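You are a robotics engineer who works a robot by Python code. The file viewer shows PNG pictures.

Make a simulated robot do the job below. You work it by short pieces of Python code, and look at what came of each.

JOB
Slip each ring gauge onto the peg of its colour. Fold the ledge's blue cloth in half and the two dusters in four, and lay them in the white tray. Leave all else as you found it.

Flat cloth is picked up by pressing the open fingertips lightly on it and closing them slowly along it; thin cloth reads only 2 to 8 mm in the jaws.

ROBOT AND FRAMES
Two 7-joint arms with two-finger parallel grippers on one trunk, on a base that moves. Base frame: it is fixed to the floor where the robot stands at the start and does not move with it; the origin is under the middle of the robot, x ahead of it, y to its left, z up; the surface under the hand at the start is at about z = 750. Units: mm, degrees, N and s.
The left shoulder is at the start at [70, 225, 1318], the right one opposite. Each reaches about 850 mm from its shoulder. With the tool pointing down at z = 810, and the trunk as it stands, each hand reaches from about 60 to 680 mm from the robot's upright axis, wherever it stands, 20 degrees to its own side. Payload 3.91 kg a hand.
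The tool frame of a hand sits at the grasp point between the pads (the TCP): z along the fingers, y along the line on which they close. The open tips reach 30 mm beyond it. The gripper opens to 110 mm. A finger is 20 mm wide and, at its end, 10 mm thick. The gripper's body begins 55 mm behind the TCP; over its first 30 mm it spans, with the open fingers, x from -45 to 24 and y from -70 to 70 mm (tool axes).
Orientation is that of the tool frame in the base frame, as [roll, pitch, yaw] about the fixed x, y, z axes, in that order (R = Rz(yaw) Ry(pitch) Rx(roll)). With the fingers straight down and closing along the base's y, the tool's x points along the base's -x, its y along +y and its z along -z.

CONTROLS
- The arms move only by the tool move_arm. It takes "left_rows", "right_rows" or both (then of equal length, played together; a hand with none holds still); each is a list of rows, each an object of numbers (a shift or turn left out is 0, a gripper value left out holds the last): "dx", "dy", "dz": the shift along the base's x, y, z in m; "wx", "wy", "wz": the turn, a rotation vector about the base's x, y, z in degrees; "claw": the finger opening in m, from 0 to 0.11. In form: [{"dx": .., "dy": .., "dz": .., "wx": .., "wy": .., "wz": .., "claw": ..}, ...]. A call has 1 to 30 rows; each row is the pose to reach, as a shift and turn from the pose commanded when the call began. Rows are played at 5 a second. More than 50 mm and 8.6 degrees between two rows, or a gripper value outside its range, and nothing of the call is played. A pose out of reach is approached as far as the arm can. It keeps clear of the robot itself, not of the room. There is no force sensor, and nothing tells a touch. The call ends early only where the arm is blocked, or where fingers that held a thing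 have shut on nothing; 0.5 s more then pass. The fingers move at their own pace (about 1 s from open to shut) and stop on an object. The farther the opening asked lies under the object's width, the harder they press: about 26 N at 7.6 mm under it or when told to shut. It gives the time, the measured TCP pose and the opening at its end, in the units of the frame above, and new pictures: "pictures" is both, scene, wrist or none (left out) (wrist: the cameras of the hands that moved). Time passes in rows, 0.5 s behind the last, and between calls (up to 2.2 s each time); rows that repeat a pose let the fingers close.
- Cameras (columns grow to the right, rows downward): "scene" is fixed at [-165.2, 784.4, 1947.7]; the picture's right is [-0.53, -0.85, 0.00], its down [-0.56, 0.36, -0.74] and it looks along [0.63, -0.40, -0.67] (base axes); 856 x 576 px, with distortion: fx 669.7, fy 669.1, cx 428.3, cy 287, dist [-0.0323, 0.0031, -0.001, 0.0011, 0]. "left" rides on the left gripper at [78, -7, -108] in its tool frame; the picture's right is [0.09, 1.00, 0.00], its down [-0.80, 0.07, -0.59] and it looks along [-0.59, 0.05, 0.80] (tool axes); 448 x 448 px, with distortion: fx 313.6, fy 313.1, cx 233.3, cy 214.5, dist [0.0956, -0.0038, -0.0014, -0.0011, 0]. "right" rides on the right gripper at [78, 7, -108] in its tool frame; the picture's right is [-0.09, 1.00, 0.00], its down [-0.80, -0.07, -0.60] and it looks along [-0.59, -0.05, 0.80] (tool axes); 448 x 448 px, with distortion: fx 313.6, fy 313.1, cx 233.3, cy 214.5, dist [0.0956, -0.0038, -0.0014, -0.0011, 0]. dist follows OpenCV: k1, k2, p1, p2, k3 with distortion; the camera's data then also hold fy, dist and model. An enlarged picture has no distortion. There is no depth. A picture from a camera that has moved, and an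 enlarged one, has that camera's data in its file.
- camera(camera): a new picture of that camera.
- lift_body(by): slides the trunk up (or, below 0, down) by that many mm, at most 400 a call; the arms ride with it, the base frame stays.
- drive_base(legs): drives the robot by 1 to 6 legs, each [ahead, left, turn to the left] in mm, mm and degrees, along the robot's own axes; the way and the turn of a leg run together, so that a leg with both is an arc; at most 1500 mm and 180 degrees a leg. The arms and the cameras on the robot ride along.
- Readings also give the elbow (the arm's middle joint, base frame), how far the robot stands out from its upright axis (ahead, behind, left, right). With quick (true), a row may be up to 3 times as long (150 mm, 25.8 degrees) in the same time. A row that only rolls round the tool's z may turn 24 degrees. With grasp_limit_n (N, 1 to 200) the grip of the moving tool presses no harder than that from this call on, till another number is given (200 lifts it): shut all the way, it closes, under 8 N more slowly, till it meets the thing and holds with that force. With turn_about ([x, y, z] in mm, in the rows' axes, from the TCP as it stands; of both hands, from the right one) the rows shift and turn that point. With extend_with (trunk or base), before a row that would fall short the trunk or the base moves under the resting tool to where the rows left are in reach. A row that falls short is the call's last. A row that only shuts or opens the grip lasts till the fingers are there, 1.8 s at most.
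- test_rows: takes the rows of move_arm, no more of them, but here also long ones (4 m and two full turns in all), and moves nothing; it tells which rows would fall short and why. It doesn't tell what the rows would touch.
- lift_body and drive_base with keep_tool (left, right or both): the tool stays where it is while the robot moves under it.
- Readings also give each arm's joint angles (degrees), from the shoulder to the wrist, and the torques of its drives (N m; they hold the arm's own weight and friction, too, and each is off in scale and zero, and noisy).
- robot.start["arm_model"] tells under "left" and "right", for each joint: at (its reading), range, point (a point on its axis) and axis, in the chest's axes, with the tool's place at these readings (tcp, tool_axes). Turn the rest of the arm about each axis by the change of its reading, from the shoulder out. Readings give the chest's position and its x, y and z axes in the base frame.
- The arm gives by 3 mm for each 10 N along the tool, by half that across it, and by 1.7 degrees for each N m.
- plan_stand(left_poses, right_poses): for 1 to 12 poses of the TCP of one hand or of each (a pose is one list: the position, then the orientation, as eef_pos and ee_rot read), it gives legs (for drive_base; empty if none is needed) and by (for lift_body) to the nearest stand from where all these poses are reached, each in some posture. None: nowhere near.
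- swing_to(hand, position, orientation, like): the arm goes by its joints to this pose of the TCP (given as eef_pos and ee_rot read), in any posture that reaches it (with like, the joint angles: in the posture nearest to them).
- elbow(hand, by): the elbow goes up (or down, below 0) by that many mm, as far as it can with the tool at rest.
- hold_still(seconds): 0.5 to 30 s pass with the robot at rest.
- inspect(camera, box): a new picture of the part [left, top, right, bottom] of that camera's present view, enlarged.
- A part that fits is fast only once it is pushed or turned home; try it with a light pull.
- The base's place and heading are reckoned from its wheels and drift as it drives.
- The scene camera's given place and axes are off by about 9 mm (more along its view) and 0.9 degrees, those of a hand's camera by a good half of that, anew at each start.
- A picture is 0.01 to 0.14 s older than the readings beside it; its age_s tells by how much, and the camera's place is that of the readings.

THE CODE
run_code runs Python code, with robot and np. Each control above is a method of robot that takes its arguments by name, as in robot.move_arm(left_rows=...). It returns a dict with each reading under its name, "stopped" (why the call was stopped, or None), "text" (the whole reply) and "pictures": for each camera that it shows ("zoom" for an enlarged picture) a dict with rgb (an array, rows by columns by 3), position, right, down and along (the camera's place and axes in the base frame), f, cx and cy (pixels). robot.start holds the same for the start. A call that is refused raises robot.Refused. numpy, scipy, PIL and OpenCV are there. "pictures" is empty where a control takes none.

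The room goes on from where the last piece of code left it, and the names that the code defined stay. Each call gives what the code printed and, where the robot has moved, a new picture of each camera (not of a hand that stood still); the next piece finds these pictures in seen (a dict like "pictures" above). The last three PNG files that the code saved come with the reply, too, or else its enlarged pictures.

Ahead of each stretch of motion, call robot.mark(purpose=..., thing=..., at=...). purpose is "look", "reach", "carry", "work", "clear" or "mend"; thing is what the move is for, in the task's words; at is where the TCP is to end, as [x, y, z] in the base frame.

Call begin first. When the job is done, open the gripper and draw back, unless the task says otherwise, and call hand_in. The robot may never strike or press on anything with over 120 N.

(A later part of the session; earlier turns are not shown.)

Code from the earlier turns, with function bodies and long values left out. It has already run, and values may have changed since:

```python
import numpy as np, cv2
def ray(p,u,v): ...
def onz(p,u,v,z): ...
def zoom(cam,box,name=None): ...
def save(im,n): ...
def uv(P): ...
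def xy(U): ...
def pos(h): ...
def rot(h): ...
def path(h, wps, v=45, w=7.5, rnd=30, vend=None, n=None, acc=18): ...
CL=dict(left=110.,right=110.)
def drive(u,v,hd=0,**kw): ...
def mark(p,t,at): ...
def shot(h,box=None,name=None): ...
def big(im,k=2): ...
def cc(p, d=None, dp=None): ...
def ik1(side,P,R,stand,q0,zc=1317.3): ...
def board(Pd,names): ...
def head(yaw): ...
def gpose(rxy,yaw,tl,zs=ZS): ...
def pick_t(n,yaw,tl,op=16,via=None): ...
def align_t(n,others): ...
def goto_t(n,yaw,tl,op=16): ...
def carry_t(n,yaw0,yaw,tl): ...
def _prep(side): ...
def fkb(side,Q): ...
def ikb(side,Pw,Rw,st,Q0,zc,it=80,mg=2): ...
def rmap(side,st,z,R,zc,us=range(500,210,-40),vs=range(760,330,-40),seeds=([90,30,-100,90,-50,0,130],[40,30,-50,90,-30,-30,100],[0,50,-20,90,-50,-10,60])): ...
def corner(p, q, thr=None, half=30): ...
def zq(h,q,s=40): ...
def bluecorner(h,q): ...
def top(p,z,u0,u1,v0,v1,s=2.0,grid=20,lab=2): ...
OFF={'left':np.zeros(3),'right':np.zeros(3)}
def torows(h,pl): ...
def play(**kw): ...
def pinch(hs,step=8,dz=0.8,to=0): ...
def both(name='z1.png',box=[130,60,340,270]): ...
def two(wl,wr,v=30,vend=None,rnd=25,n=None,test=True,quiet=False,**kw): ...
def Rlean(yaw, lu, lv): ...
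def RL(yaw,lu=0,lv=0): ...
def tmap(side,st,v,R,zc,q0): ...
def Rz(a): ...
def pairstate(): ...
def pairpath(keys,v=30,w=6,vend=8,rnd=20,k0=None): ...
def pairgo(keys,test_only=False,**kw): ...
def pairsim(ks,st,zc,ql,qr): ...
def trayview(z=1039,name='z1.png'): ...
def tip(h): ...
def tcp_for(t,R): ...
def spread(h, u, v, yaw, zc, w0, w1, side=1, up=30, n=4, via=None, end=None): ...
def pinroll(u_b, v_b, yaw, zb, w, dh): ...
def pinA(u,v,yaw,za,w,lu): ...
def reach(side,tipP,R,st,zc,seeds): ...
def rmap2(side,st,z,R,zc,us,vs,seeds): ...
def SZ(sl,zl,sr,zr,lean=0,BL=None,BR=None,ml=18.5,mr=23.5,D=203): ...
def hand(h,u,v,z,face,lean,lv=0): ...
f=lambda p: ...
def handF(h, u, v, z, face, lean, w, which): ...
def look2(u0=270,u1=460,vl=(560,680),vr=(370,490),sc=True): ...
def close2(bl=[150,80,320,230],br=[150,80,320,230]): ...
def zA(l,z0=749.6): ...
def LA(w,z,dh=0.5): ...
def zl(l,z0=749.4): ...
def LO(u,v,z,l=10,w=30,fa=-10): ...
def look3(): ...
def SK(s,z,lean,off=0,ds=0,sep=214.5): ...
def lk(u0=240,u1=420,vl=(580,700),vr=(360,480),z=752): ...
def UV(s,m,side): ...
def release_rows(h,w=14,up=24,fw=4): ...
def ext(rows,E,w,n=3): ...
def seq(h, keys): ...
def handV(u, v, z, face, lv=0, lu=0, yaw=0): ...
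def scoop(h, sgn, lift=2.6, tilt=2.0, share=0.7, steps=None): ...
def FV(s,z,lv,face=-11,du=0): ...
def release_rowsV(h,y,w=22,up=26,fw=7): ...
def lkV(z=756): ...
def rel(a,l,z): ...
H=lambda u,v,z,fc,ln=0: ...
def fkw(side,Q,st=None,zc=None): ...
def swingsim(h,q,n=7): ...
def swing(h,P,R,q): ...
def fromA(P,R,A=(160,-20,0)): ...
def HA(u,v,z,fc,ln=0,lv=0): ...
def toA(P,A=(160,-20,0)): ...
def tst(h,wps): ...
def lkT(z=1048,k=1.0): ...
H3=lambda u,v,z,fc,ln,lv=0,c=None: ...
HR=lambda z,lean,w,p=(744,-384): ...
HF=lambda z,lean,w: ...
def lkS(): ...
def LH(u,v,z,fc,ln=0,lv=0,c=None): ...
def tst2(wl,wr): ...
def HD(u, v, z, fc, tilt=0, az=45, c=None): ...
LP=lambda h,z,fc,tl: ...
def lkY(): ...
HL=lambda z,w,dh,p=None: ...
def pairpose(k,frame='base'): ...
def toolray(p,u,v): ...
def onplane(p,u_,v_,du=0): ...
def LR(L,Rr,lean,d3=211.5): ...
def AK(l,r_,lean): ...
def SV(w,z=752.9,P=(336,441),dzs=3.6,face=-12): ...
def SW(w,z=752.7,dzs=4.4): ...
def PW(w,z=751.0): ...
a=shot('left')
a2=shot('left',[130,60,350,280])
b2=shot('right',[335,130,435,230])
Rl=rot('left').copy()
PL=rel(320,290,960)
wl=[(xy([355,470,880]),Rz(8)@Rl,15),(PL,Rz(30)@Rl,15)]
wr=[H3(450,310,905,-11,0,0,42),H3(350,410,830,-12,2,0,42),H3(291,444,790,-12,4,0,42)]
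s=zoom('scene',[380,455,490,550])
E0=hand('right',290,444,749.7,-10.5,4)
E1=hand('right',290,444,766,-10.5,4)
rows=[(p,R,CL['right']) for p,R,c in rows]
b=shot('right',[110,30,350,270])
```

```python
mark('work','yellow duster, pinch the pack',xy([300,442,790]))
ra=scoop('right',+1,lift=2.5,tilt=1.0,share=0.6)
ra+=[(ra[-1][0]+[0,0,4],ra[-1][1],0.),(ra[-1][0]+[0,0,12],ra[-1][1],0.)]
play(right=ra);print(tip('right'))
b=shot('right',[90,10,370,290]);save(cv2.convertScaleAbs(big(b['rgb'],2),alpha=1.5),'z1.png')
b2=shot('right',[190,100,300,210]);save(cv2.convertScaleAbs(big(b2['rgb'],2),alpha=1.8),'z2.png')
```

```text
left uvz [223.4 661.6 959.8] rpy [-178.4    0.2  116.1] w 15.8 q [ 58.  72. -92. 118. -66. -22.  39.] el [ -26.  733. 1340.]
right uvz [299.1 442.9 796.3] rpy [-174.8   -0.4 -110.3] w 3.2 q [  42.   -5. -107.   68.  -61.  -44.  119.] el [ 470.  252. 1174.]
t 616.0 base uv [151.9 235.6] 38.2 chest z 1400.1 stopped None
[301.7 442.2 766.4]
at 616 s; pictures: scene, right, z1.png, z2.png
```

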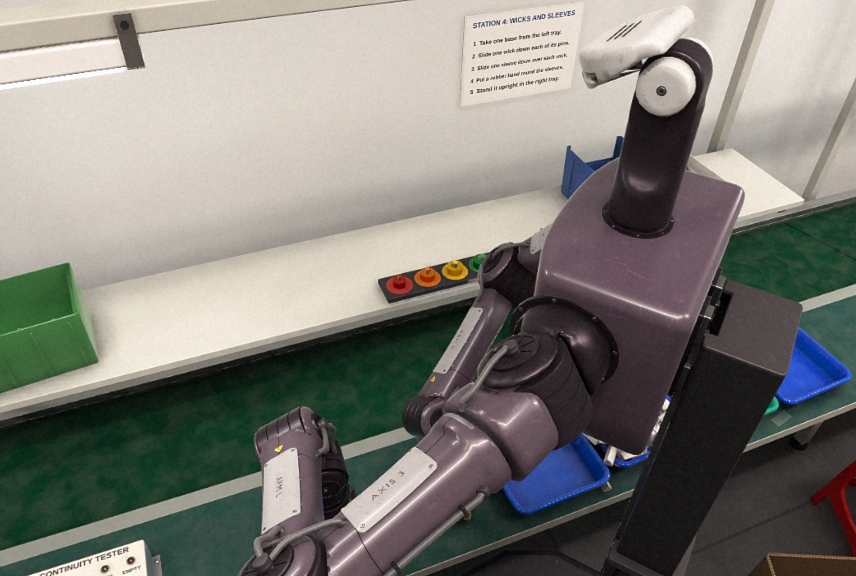

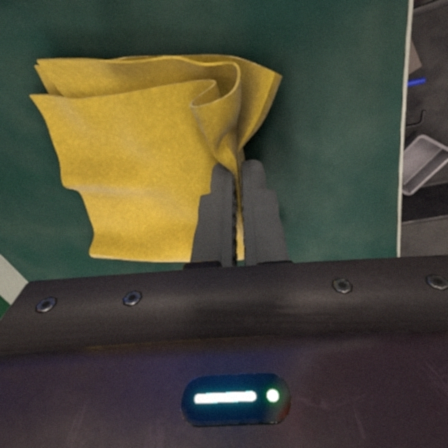

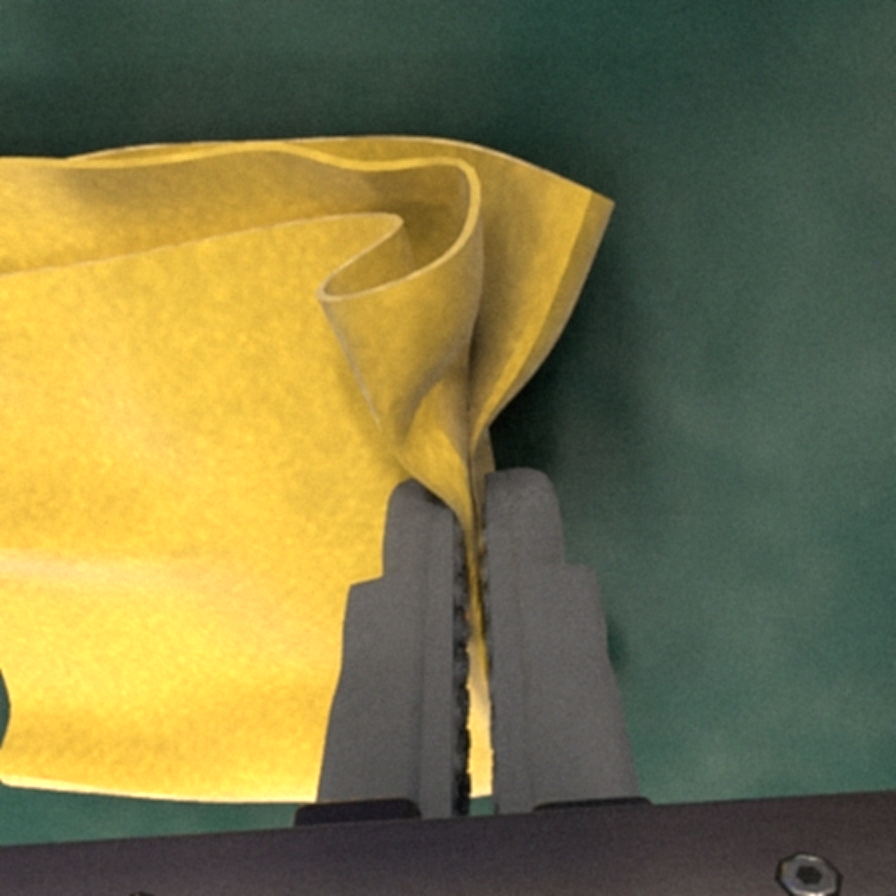

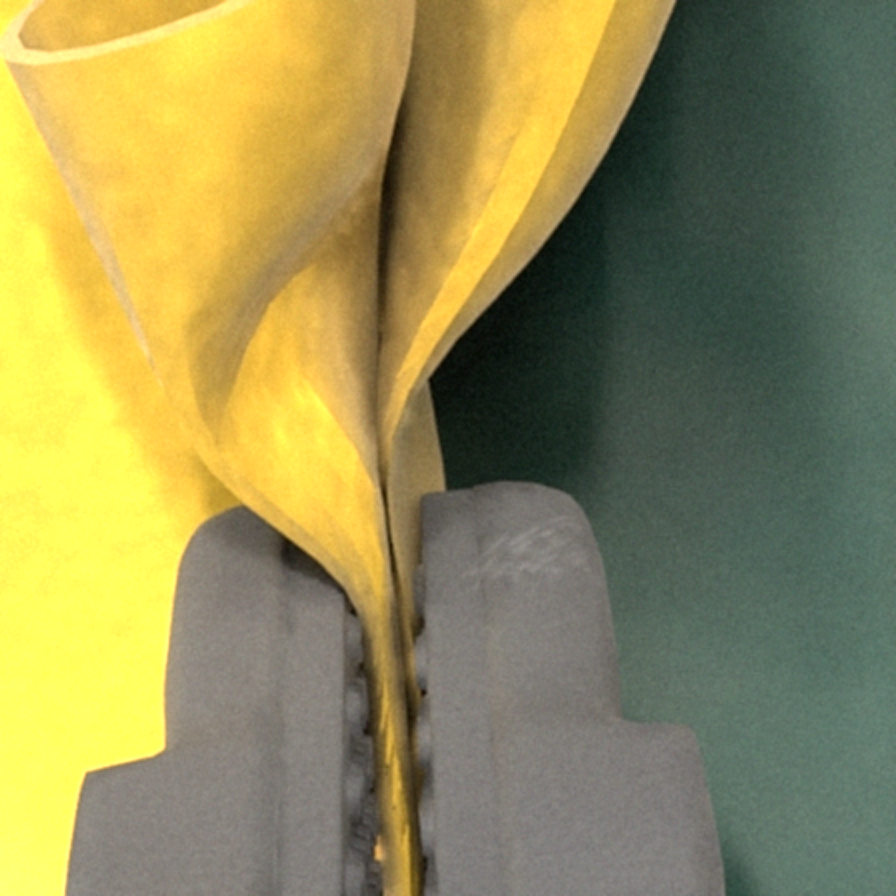

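```python
T=uv(rel(370,-110,1100));print(T)
mark('carry','yellow duster',xy([740,-355,1110]))
wr=[H3(325,439,815,-10,5),H3(375,430,885,-2,7),H3(440,408,985,18,12),H3(T[0],T[1],1100,41,20)]
ra=path('right',wr,v=30,vend=8,rnd=35,acc=9)
t=play(right=ra,test=True)
if 'every row' in t['text']: play(right=ra)
b=shot('right');save(cv2.convertScaleAbs(big(b['rgb'],2),alpha=1.2),'z1.png')
s=zoom('scene',[380,290,540,430]);save(cv2.convertScaleAbs(big(s['rgb'],1.5),alpha=1.3),'z2.png')
```

```text
[ 510.7  378.  1100. ]
16 rows: every row is in reach
left uvz [223.6 661.1 959.9] rpy [-178.4    0.1  116.1] w 15.8 q [ 58.  72. -92. 118. -66. -22.  39.] el [ -27.  733. 1341.]
right uvz [ 503.1  370.  1128.7] rpy [-160.     0.3  -58.7] w 3.0 q [ 113.   33. -117.  138.  -70.  -17.   98.] el [ 629.  132. 1494.]
t 619.6 base uv [151.9 235.6] 38.2 chest z 1399.9 stopped None
at 620 s; pictures: scene, right, z1.png, z2.png
```

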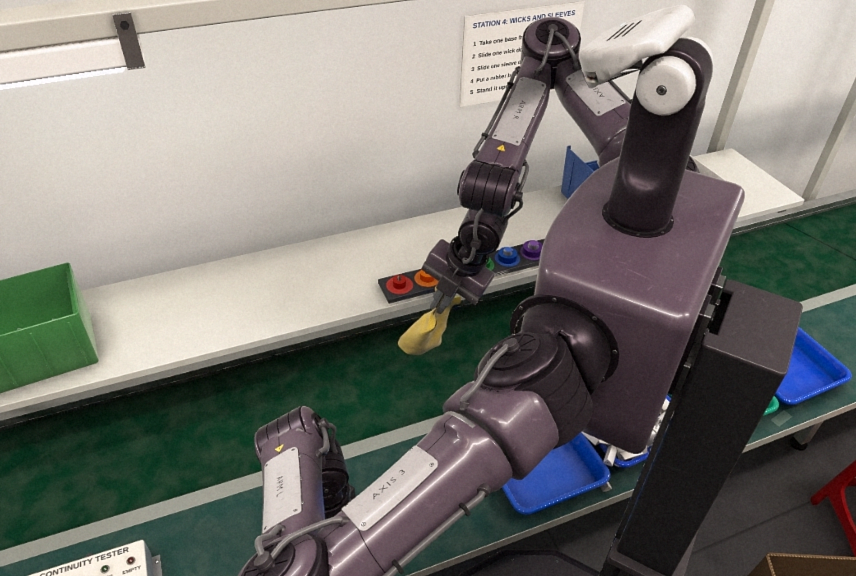

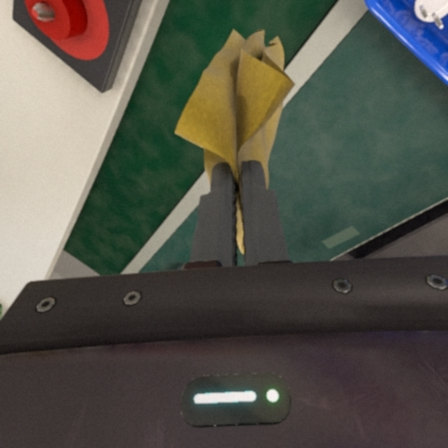

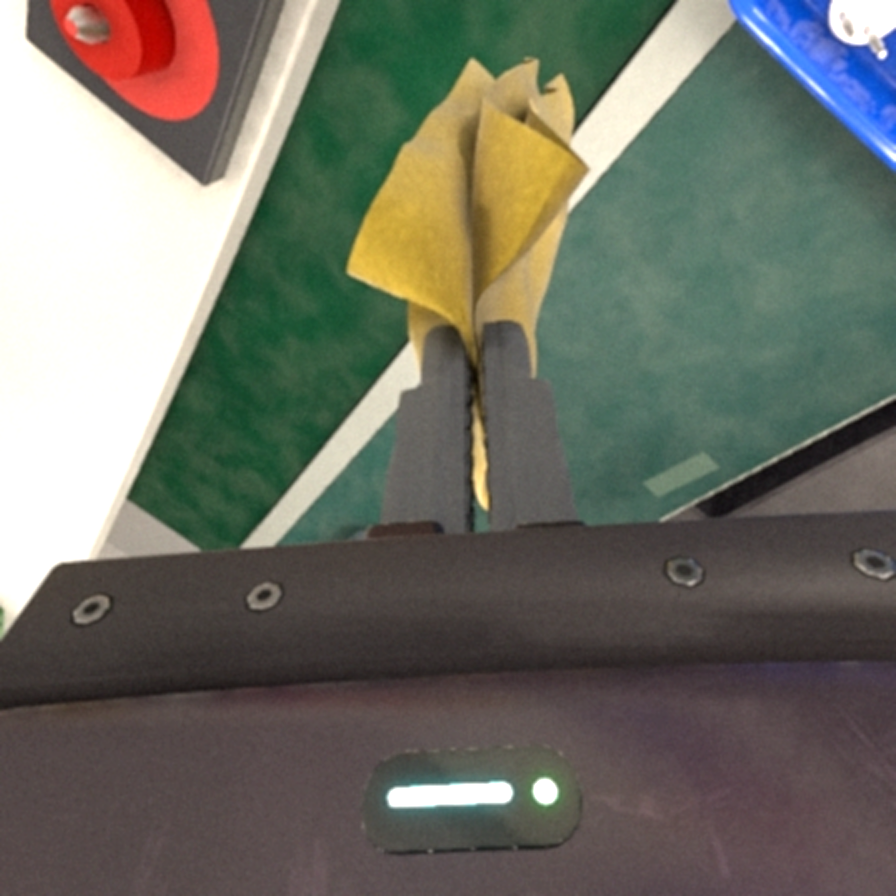

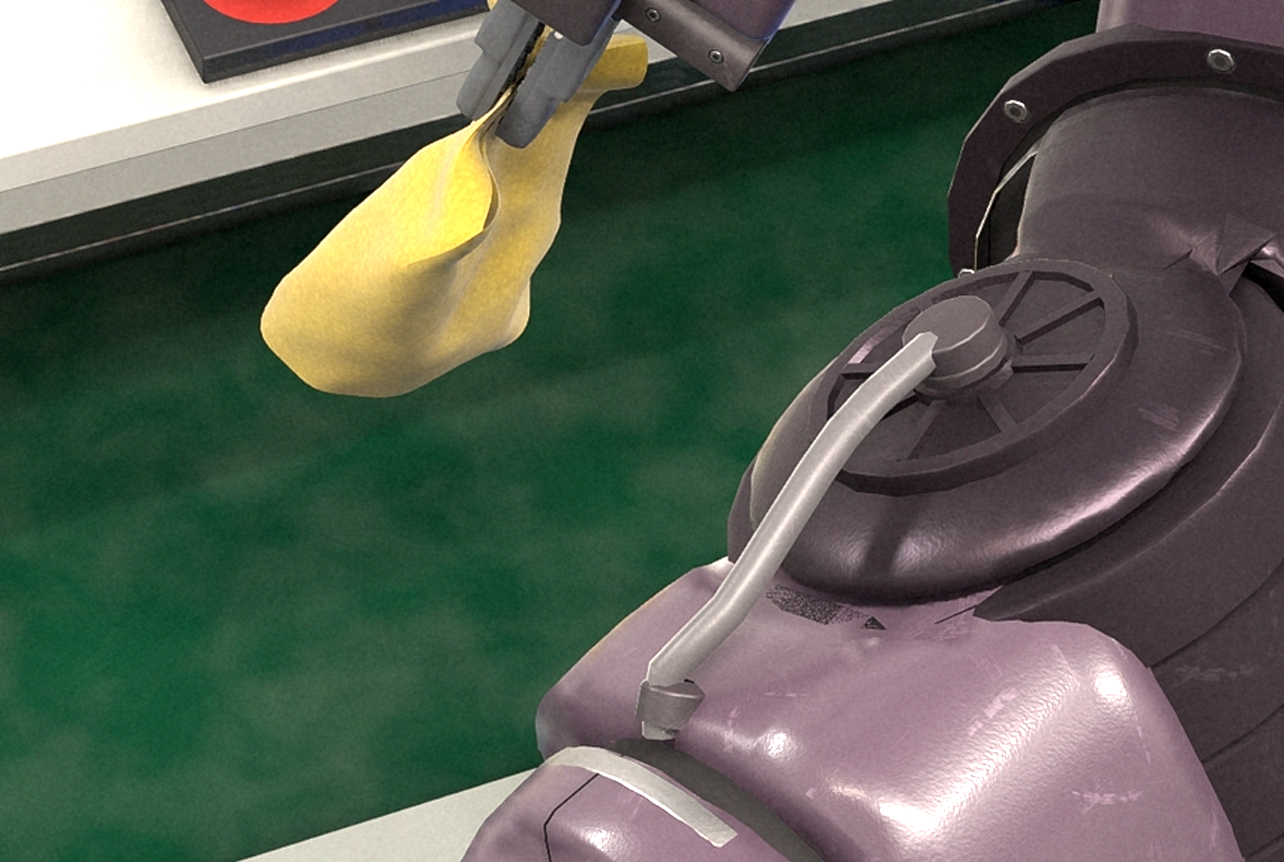

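```python
r=drive(160,-20,0)
b=shot('right');save(cv2.convertScaleAbs(big(b['rgb'],2),alpha=1.0),'z1.png')
s=zoom('scene',[620,105,760,225]);save(cv2.convertScaleAbs(big(s['rgb'],1.5),alpha=1.1),'z2.png')
save(cv2.convertScaleAbs(top(s,1052,620,880,-480,-200,3.5),alpha=1.0),'z3.png')
```

```text
left uvz [479.2 269.4 960.1] rpy [-178.5    0.1   78.2] w 15.8 q [ 58.  72. -92. 118. -66. -22.  39.] el [ 325.  480. 1341.]
right uvz [ 521.4 -131.7 1128.5] rpy [-160.     0.3  -96.5] w 3.0 q [ 113.   33. -117.  138.  -70.  -17.   98.] el [ 474. -396. 1494.]
t 623.7 base uv [163.  -25.9] -0.1 chest z 1399.9 stopped None
at 624 s; pictures: scene, right, left, z1.png, z2.png, z3.png
```

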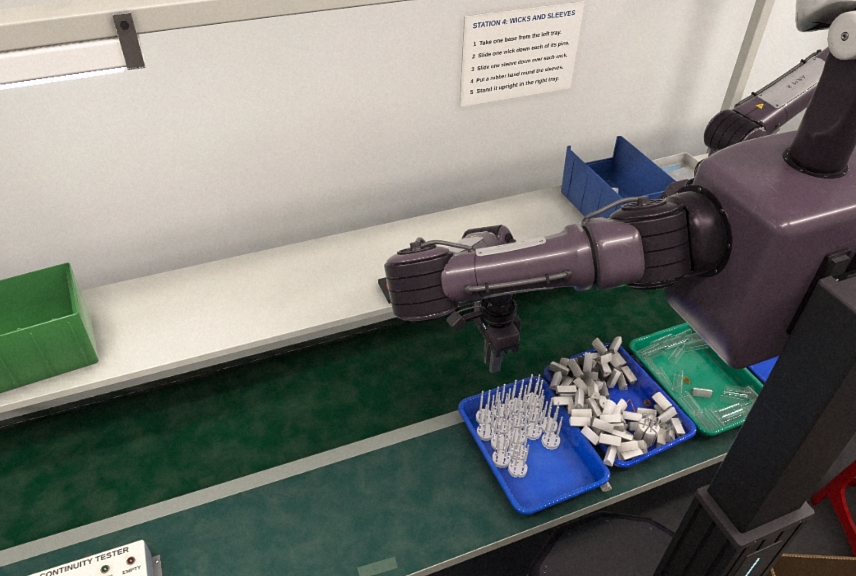

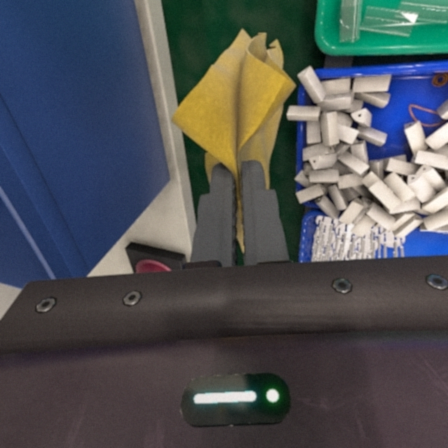

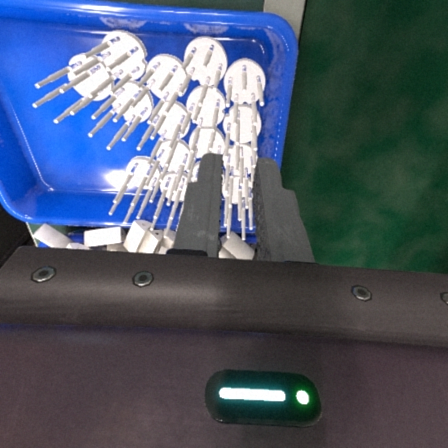

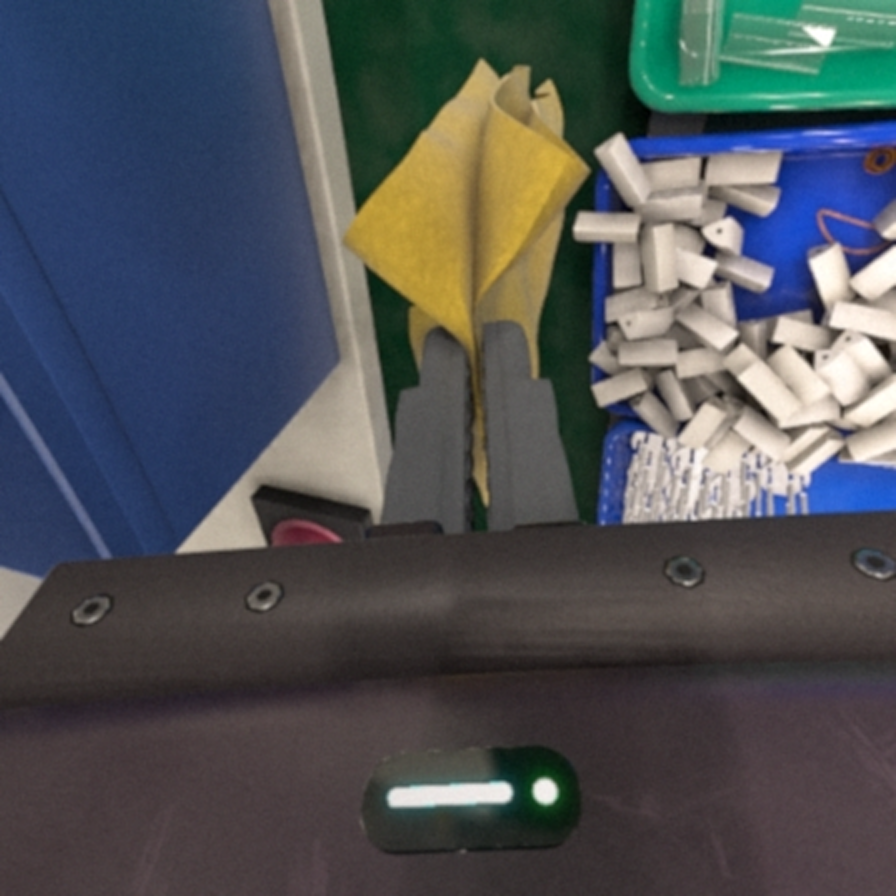

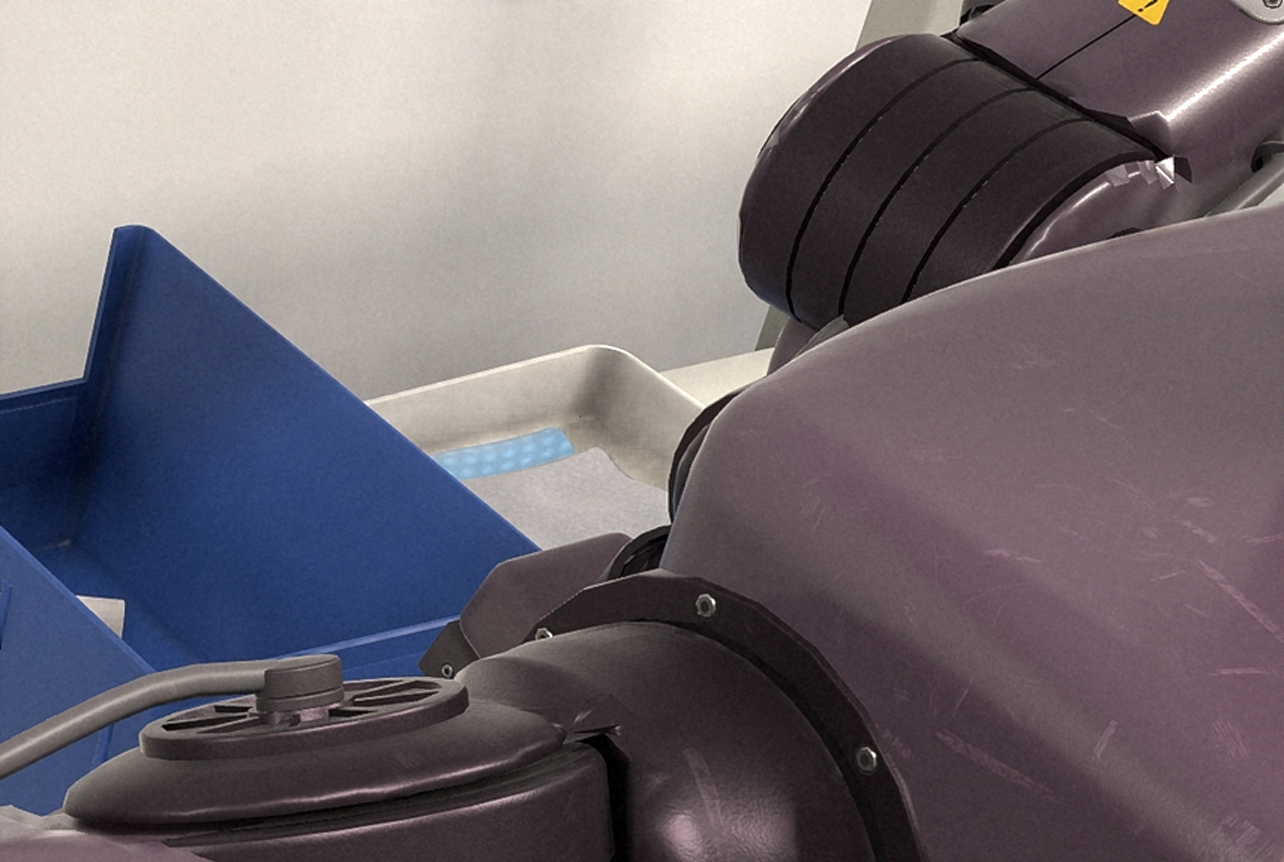

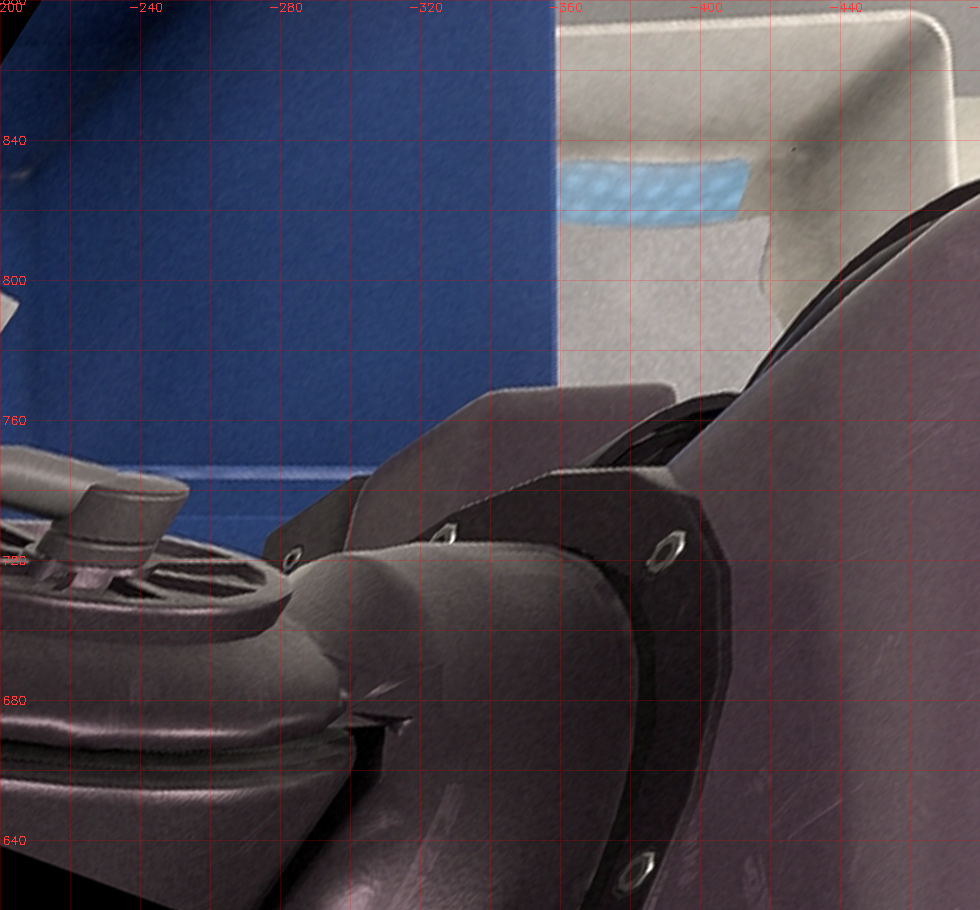

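```python
wr=[H3(540,-300,1160,3,23),H3(620,-352,1197,3,27),H3(735,-354,1197,3,30)]
ra=path('right',wr,v=32,vend=7,rnd=45,acc=9)
t=play(right=ra,test=True)
if 'every row' in t['text']: play(right=ra)
b=lkT(1050)
```

```text
16 rows: right hand would fall short: row 5 (row 5: joint 4, 5 at its end (1 is at the shoulder); short by 30.0 mm and 1.0 degrees; another posture of the arm reaches the last pose; with extend_with the robot looks for a place from which the rows are in reach)
at 624 s; pictures: scene, z1.png, z2.png, z3.png
```

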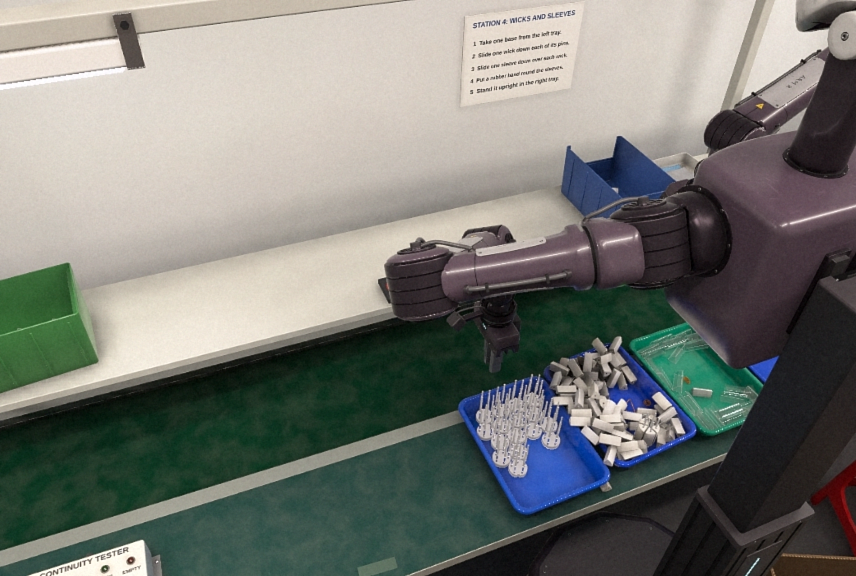

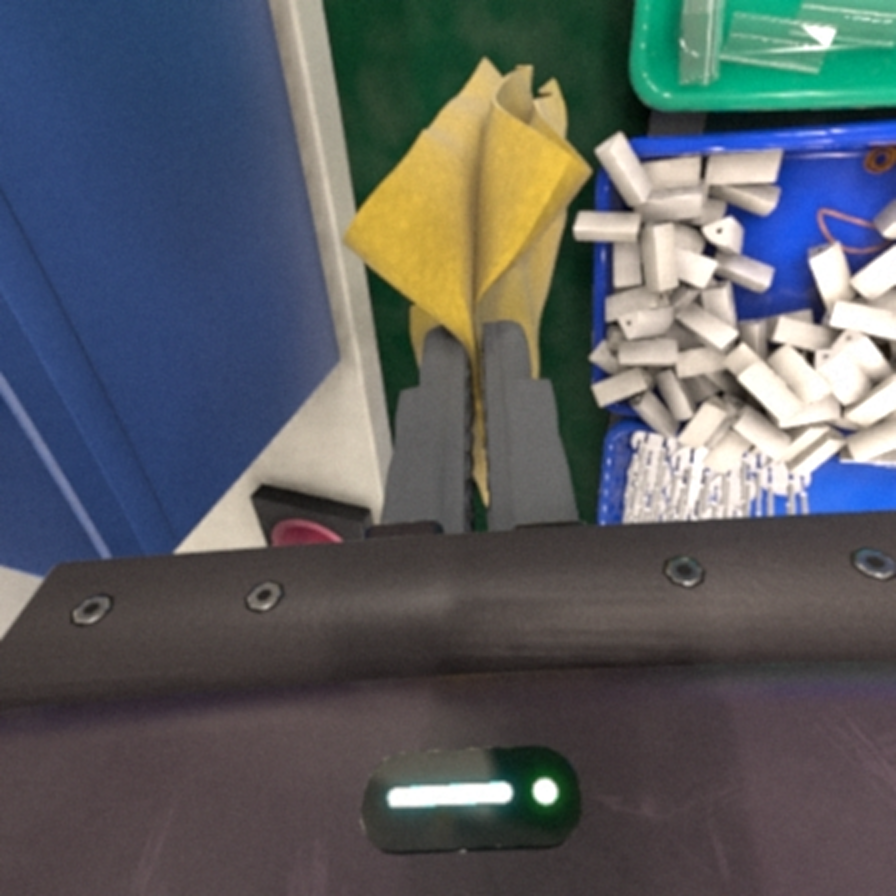

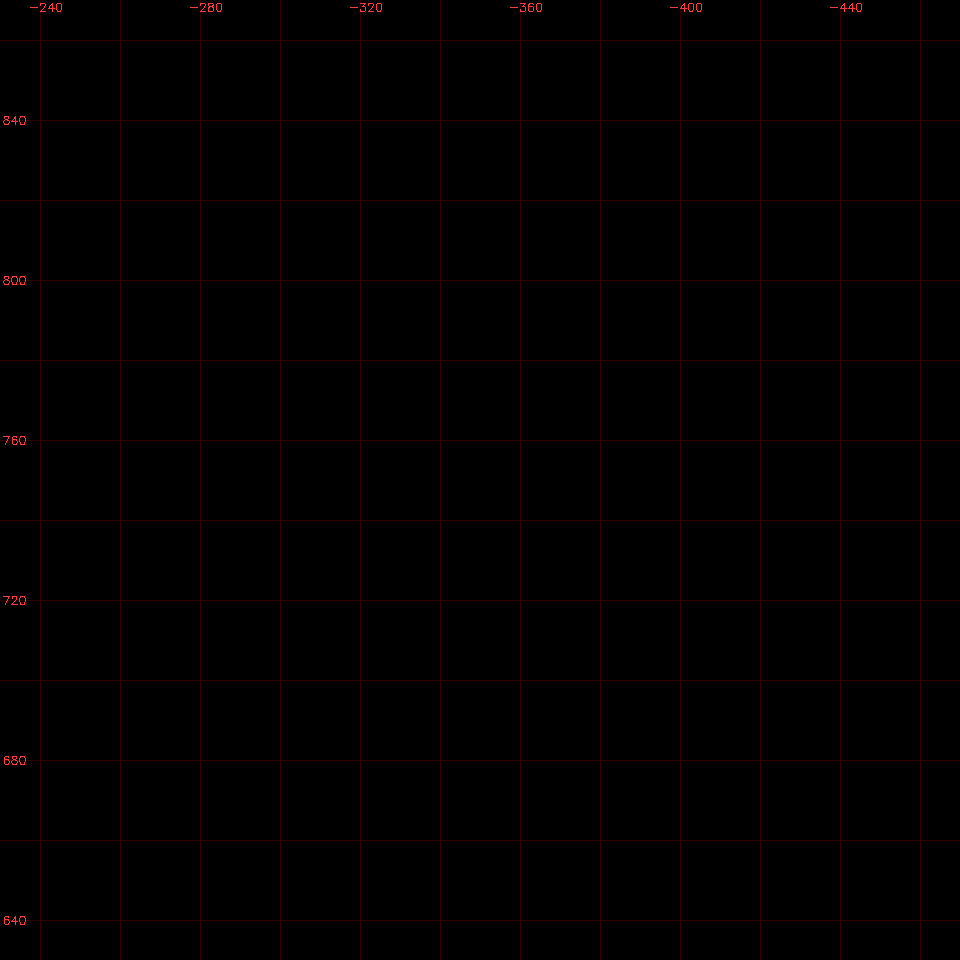

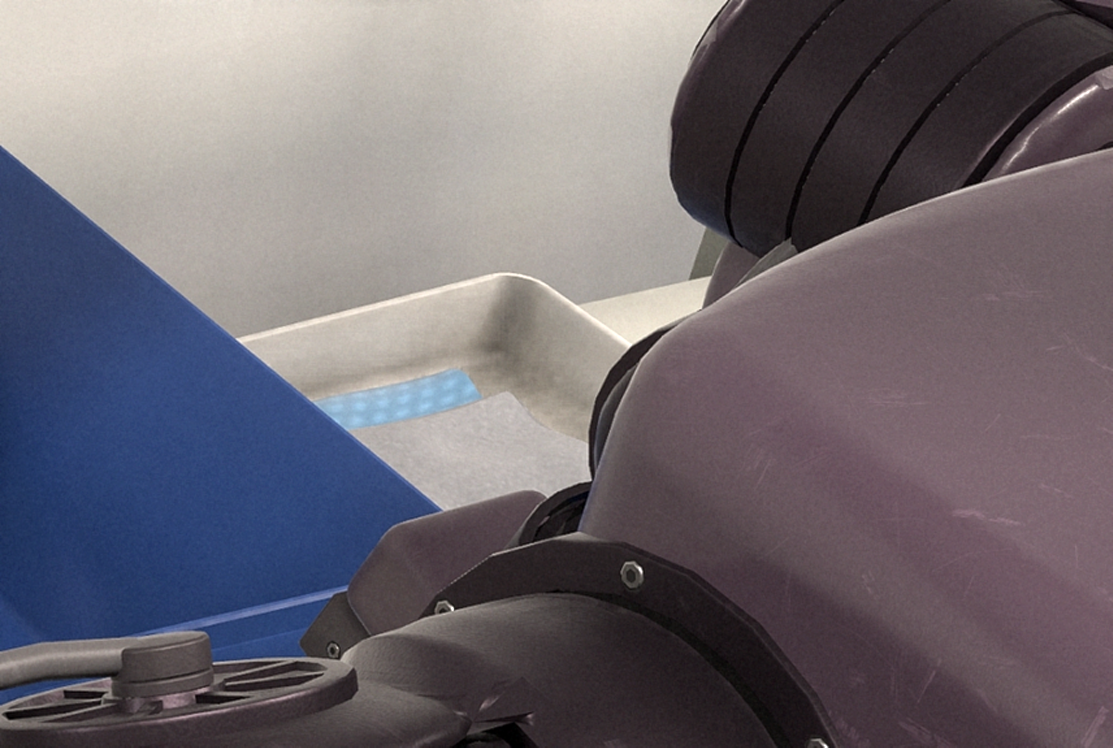

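```python
for wr in ([H3(555,-200,1100,3,17),H3(560,-290,1110,3,17),H3(585,-350,1180,3,20),H3(640,-354,1197,3,25),H3(735,-354,1197,3,30)],
           [H3(555,-200,1100,3,20),H3(562,-290,1095,3,22),H3(600,-350,1195,3,25),H3(735,-354,1197,3,30)],
           [H3(555,-200,1100,3,14),H3(560,-300,1110,3,14),H3(590,-365,1185,3,18),H3(650,-358,1197,3,25),H3(735,-354,1197,3,30)]):
    ra=path('right',wr,v=30,vend=7,rnd=35,acc=9);t=play(right=ra,test=True)
bb=cc(b)
print(uv(onz(bb,338/2,360/2,1036)),uv(onz(bb,270/2,0,1036)),uv(onz(bb,375/2,500/2,1036)),uv(onz(bb,297/2,0,1036)))
```

```text
16 rows: every row is in reach
17 rows: every row is in reach
17 rows: every row is in reach
[ 620.4  -77.4 1036. ] [ 618.1 -199.5 1036. ] [ 614.6    3.4 1036. ] [ 609.1 -199.6 1036. ]
at 624 s; pictures: scene
```

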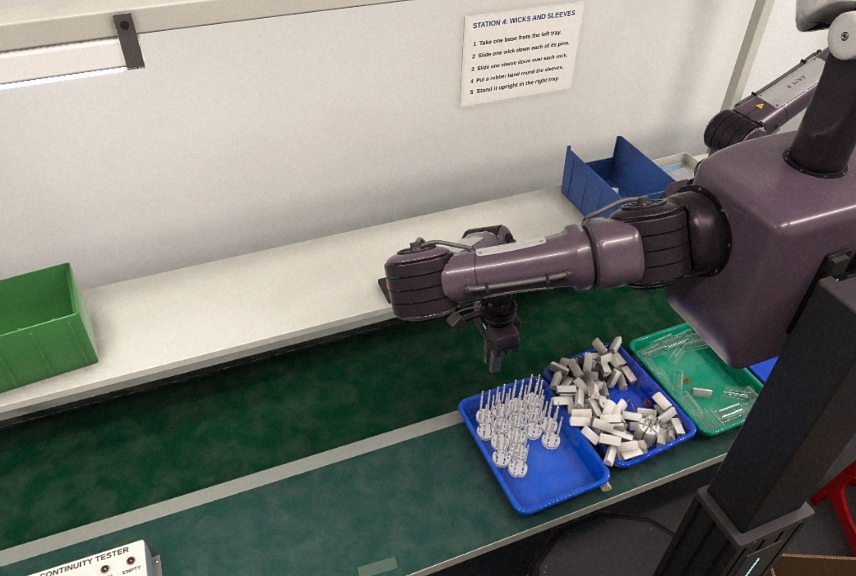

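```python
wr=[H3(552,-200,1100,3,19),H3(558,-290,1110,3,18),H3(585,-350,1182,3,20),H3(640,-354,1199,3,25),H3(735,-354,1197,3,30)]
ra=path('right',wr,v=30,vend=7,rnd=35,acc=9);t=play(right=ra,test=True)
if 'every row' in t['text']: play(right=ra)
b=lkT(1050)
```

```text
17 rows: every row is in reach
left uvz [479.4 269.3 960.1] rpy [-178.4    0.1   78.2] w 15.8 q [ 58.  72. -92. 118. -66. -22.  39.] el [ 325.  481. 1341.]
right uvz [ 720.6 -354.7 1222.5] rpy [-150.2   -0.2  -96.7] w 3.0 q [ 124.   67. -122.  107.  -62.   -5.   35.] el [ 345. -518. 1467.]
t 627.9 base uv [163.  -25.9] -0.1 chest z 1399.7 stopped None
at 629 s; pictures: scene, right, z1.png, z2.png, z3.png
```

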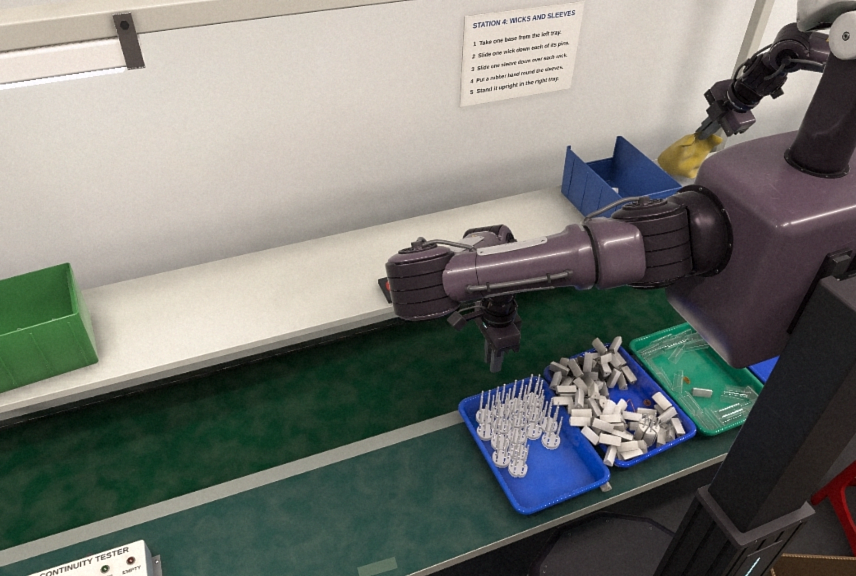

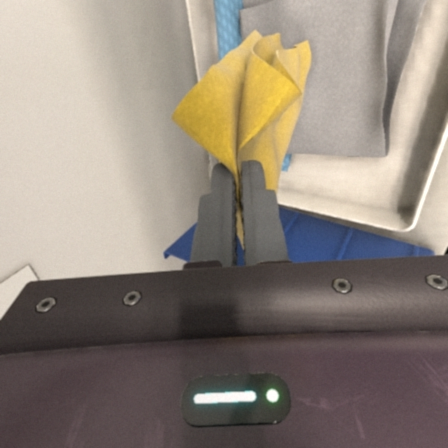

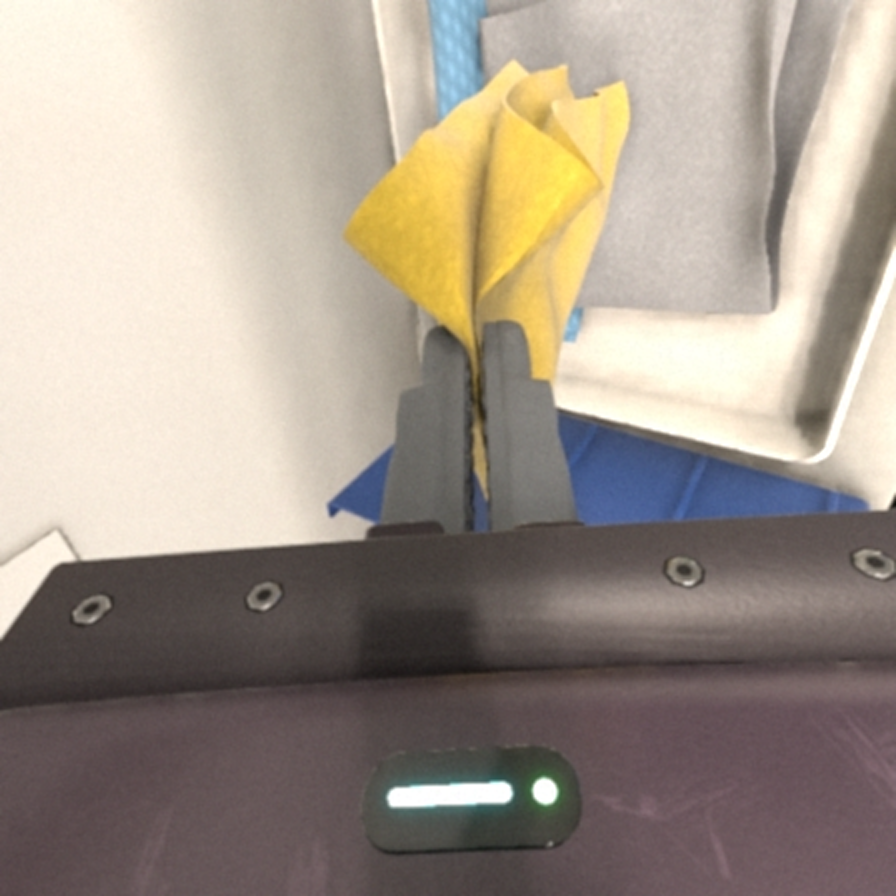

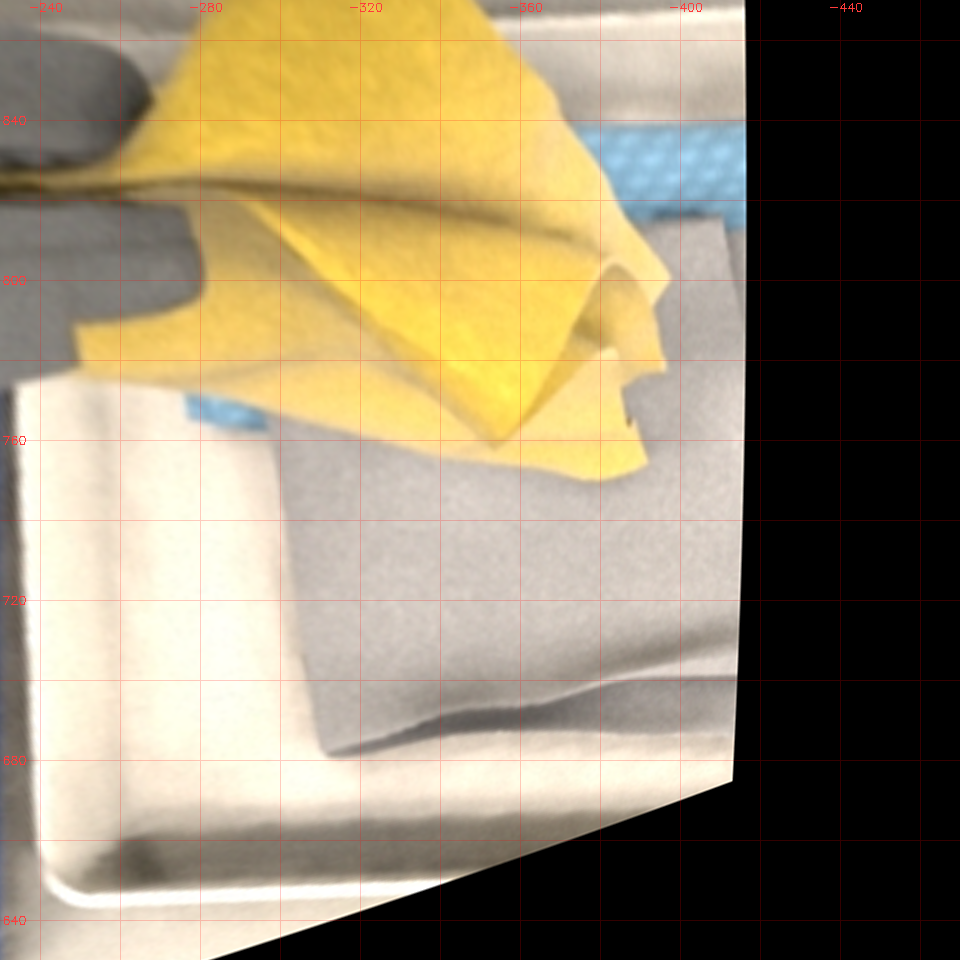

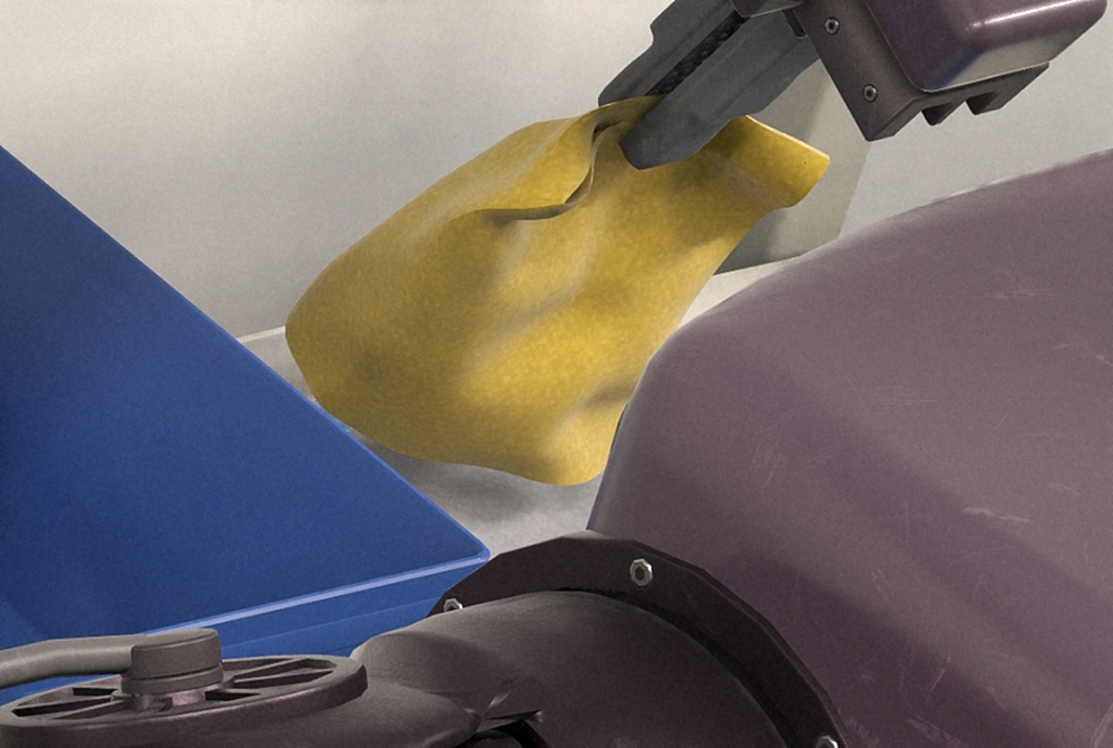

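```python
s=zoom('scene',[645,120,735,195]);b=shot('right');b2=shot('right',[160,0,340,180])
save(cv2.convertScaleAbs(big(s['rgb'],1.5),alpha=1.4),'z1.png');save(cv2.convertScaleAbs(big(b2['rgb'],2),alpha=0.9),'z2.png')
def onu(p,u_,v_,U):
    o,d=ray(cc(p),u_,v_);o=uv(o);d=uv(d);return (o+d*(U-o[0])/d[0]).round(1)
print(tip('right'))
```

```text
[ 735.5 -354.  1196.5]
at 629 s; pictures: z1.png, z2.png
```

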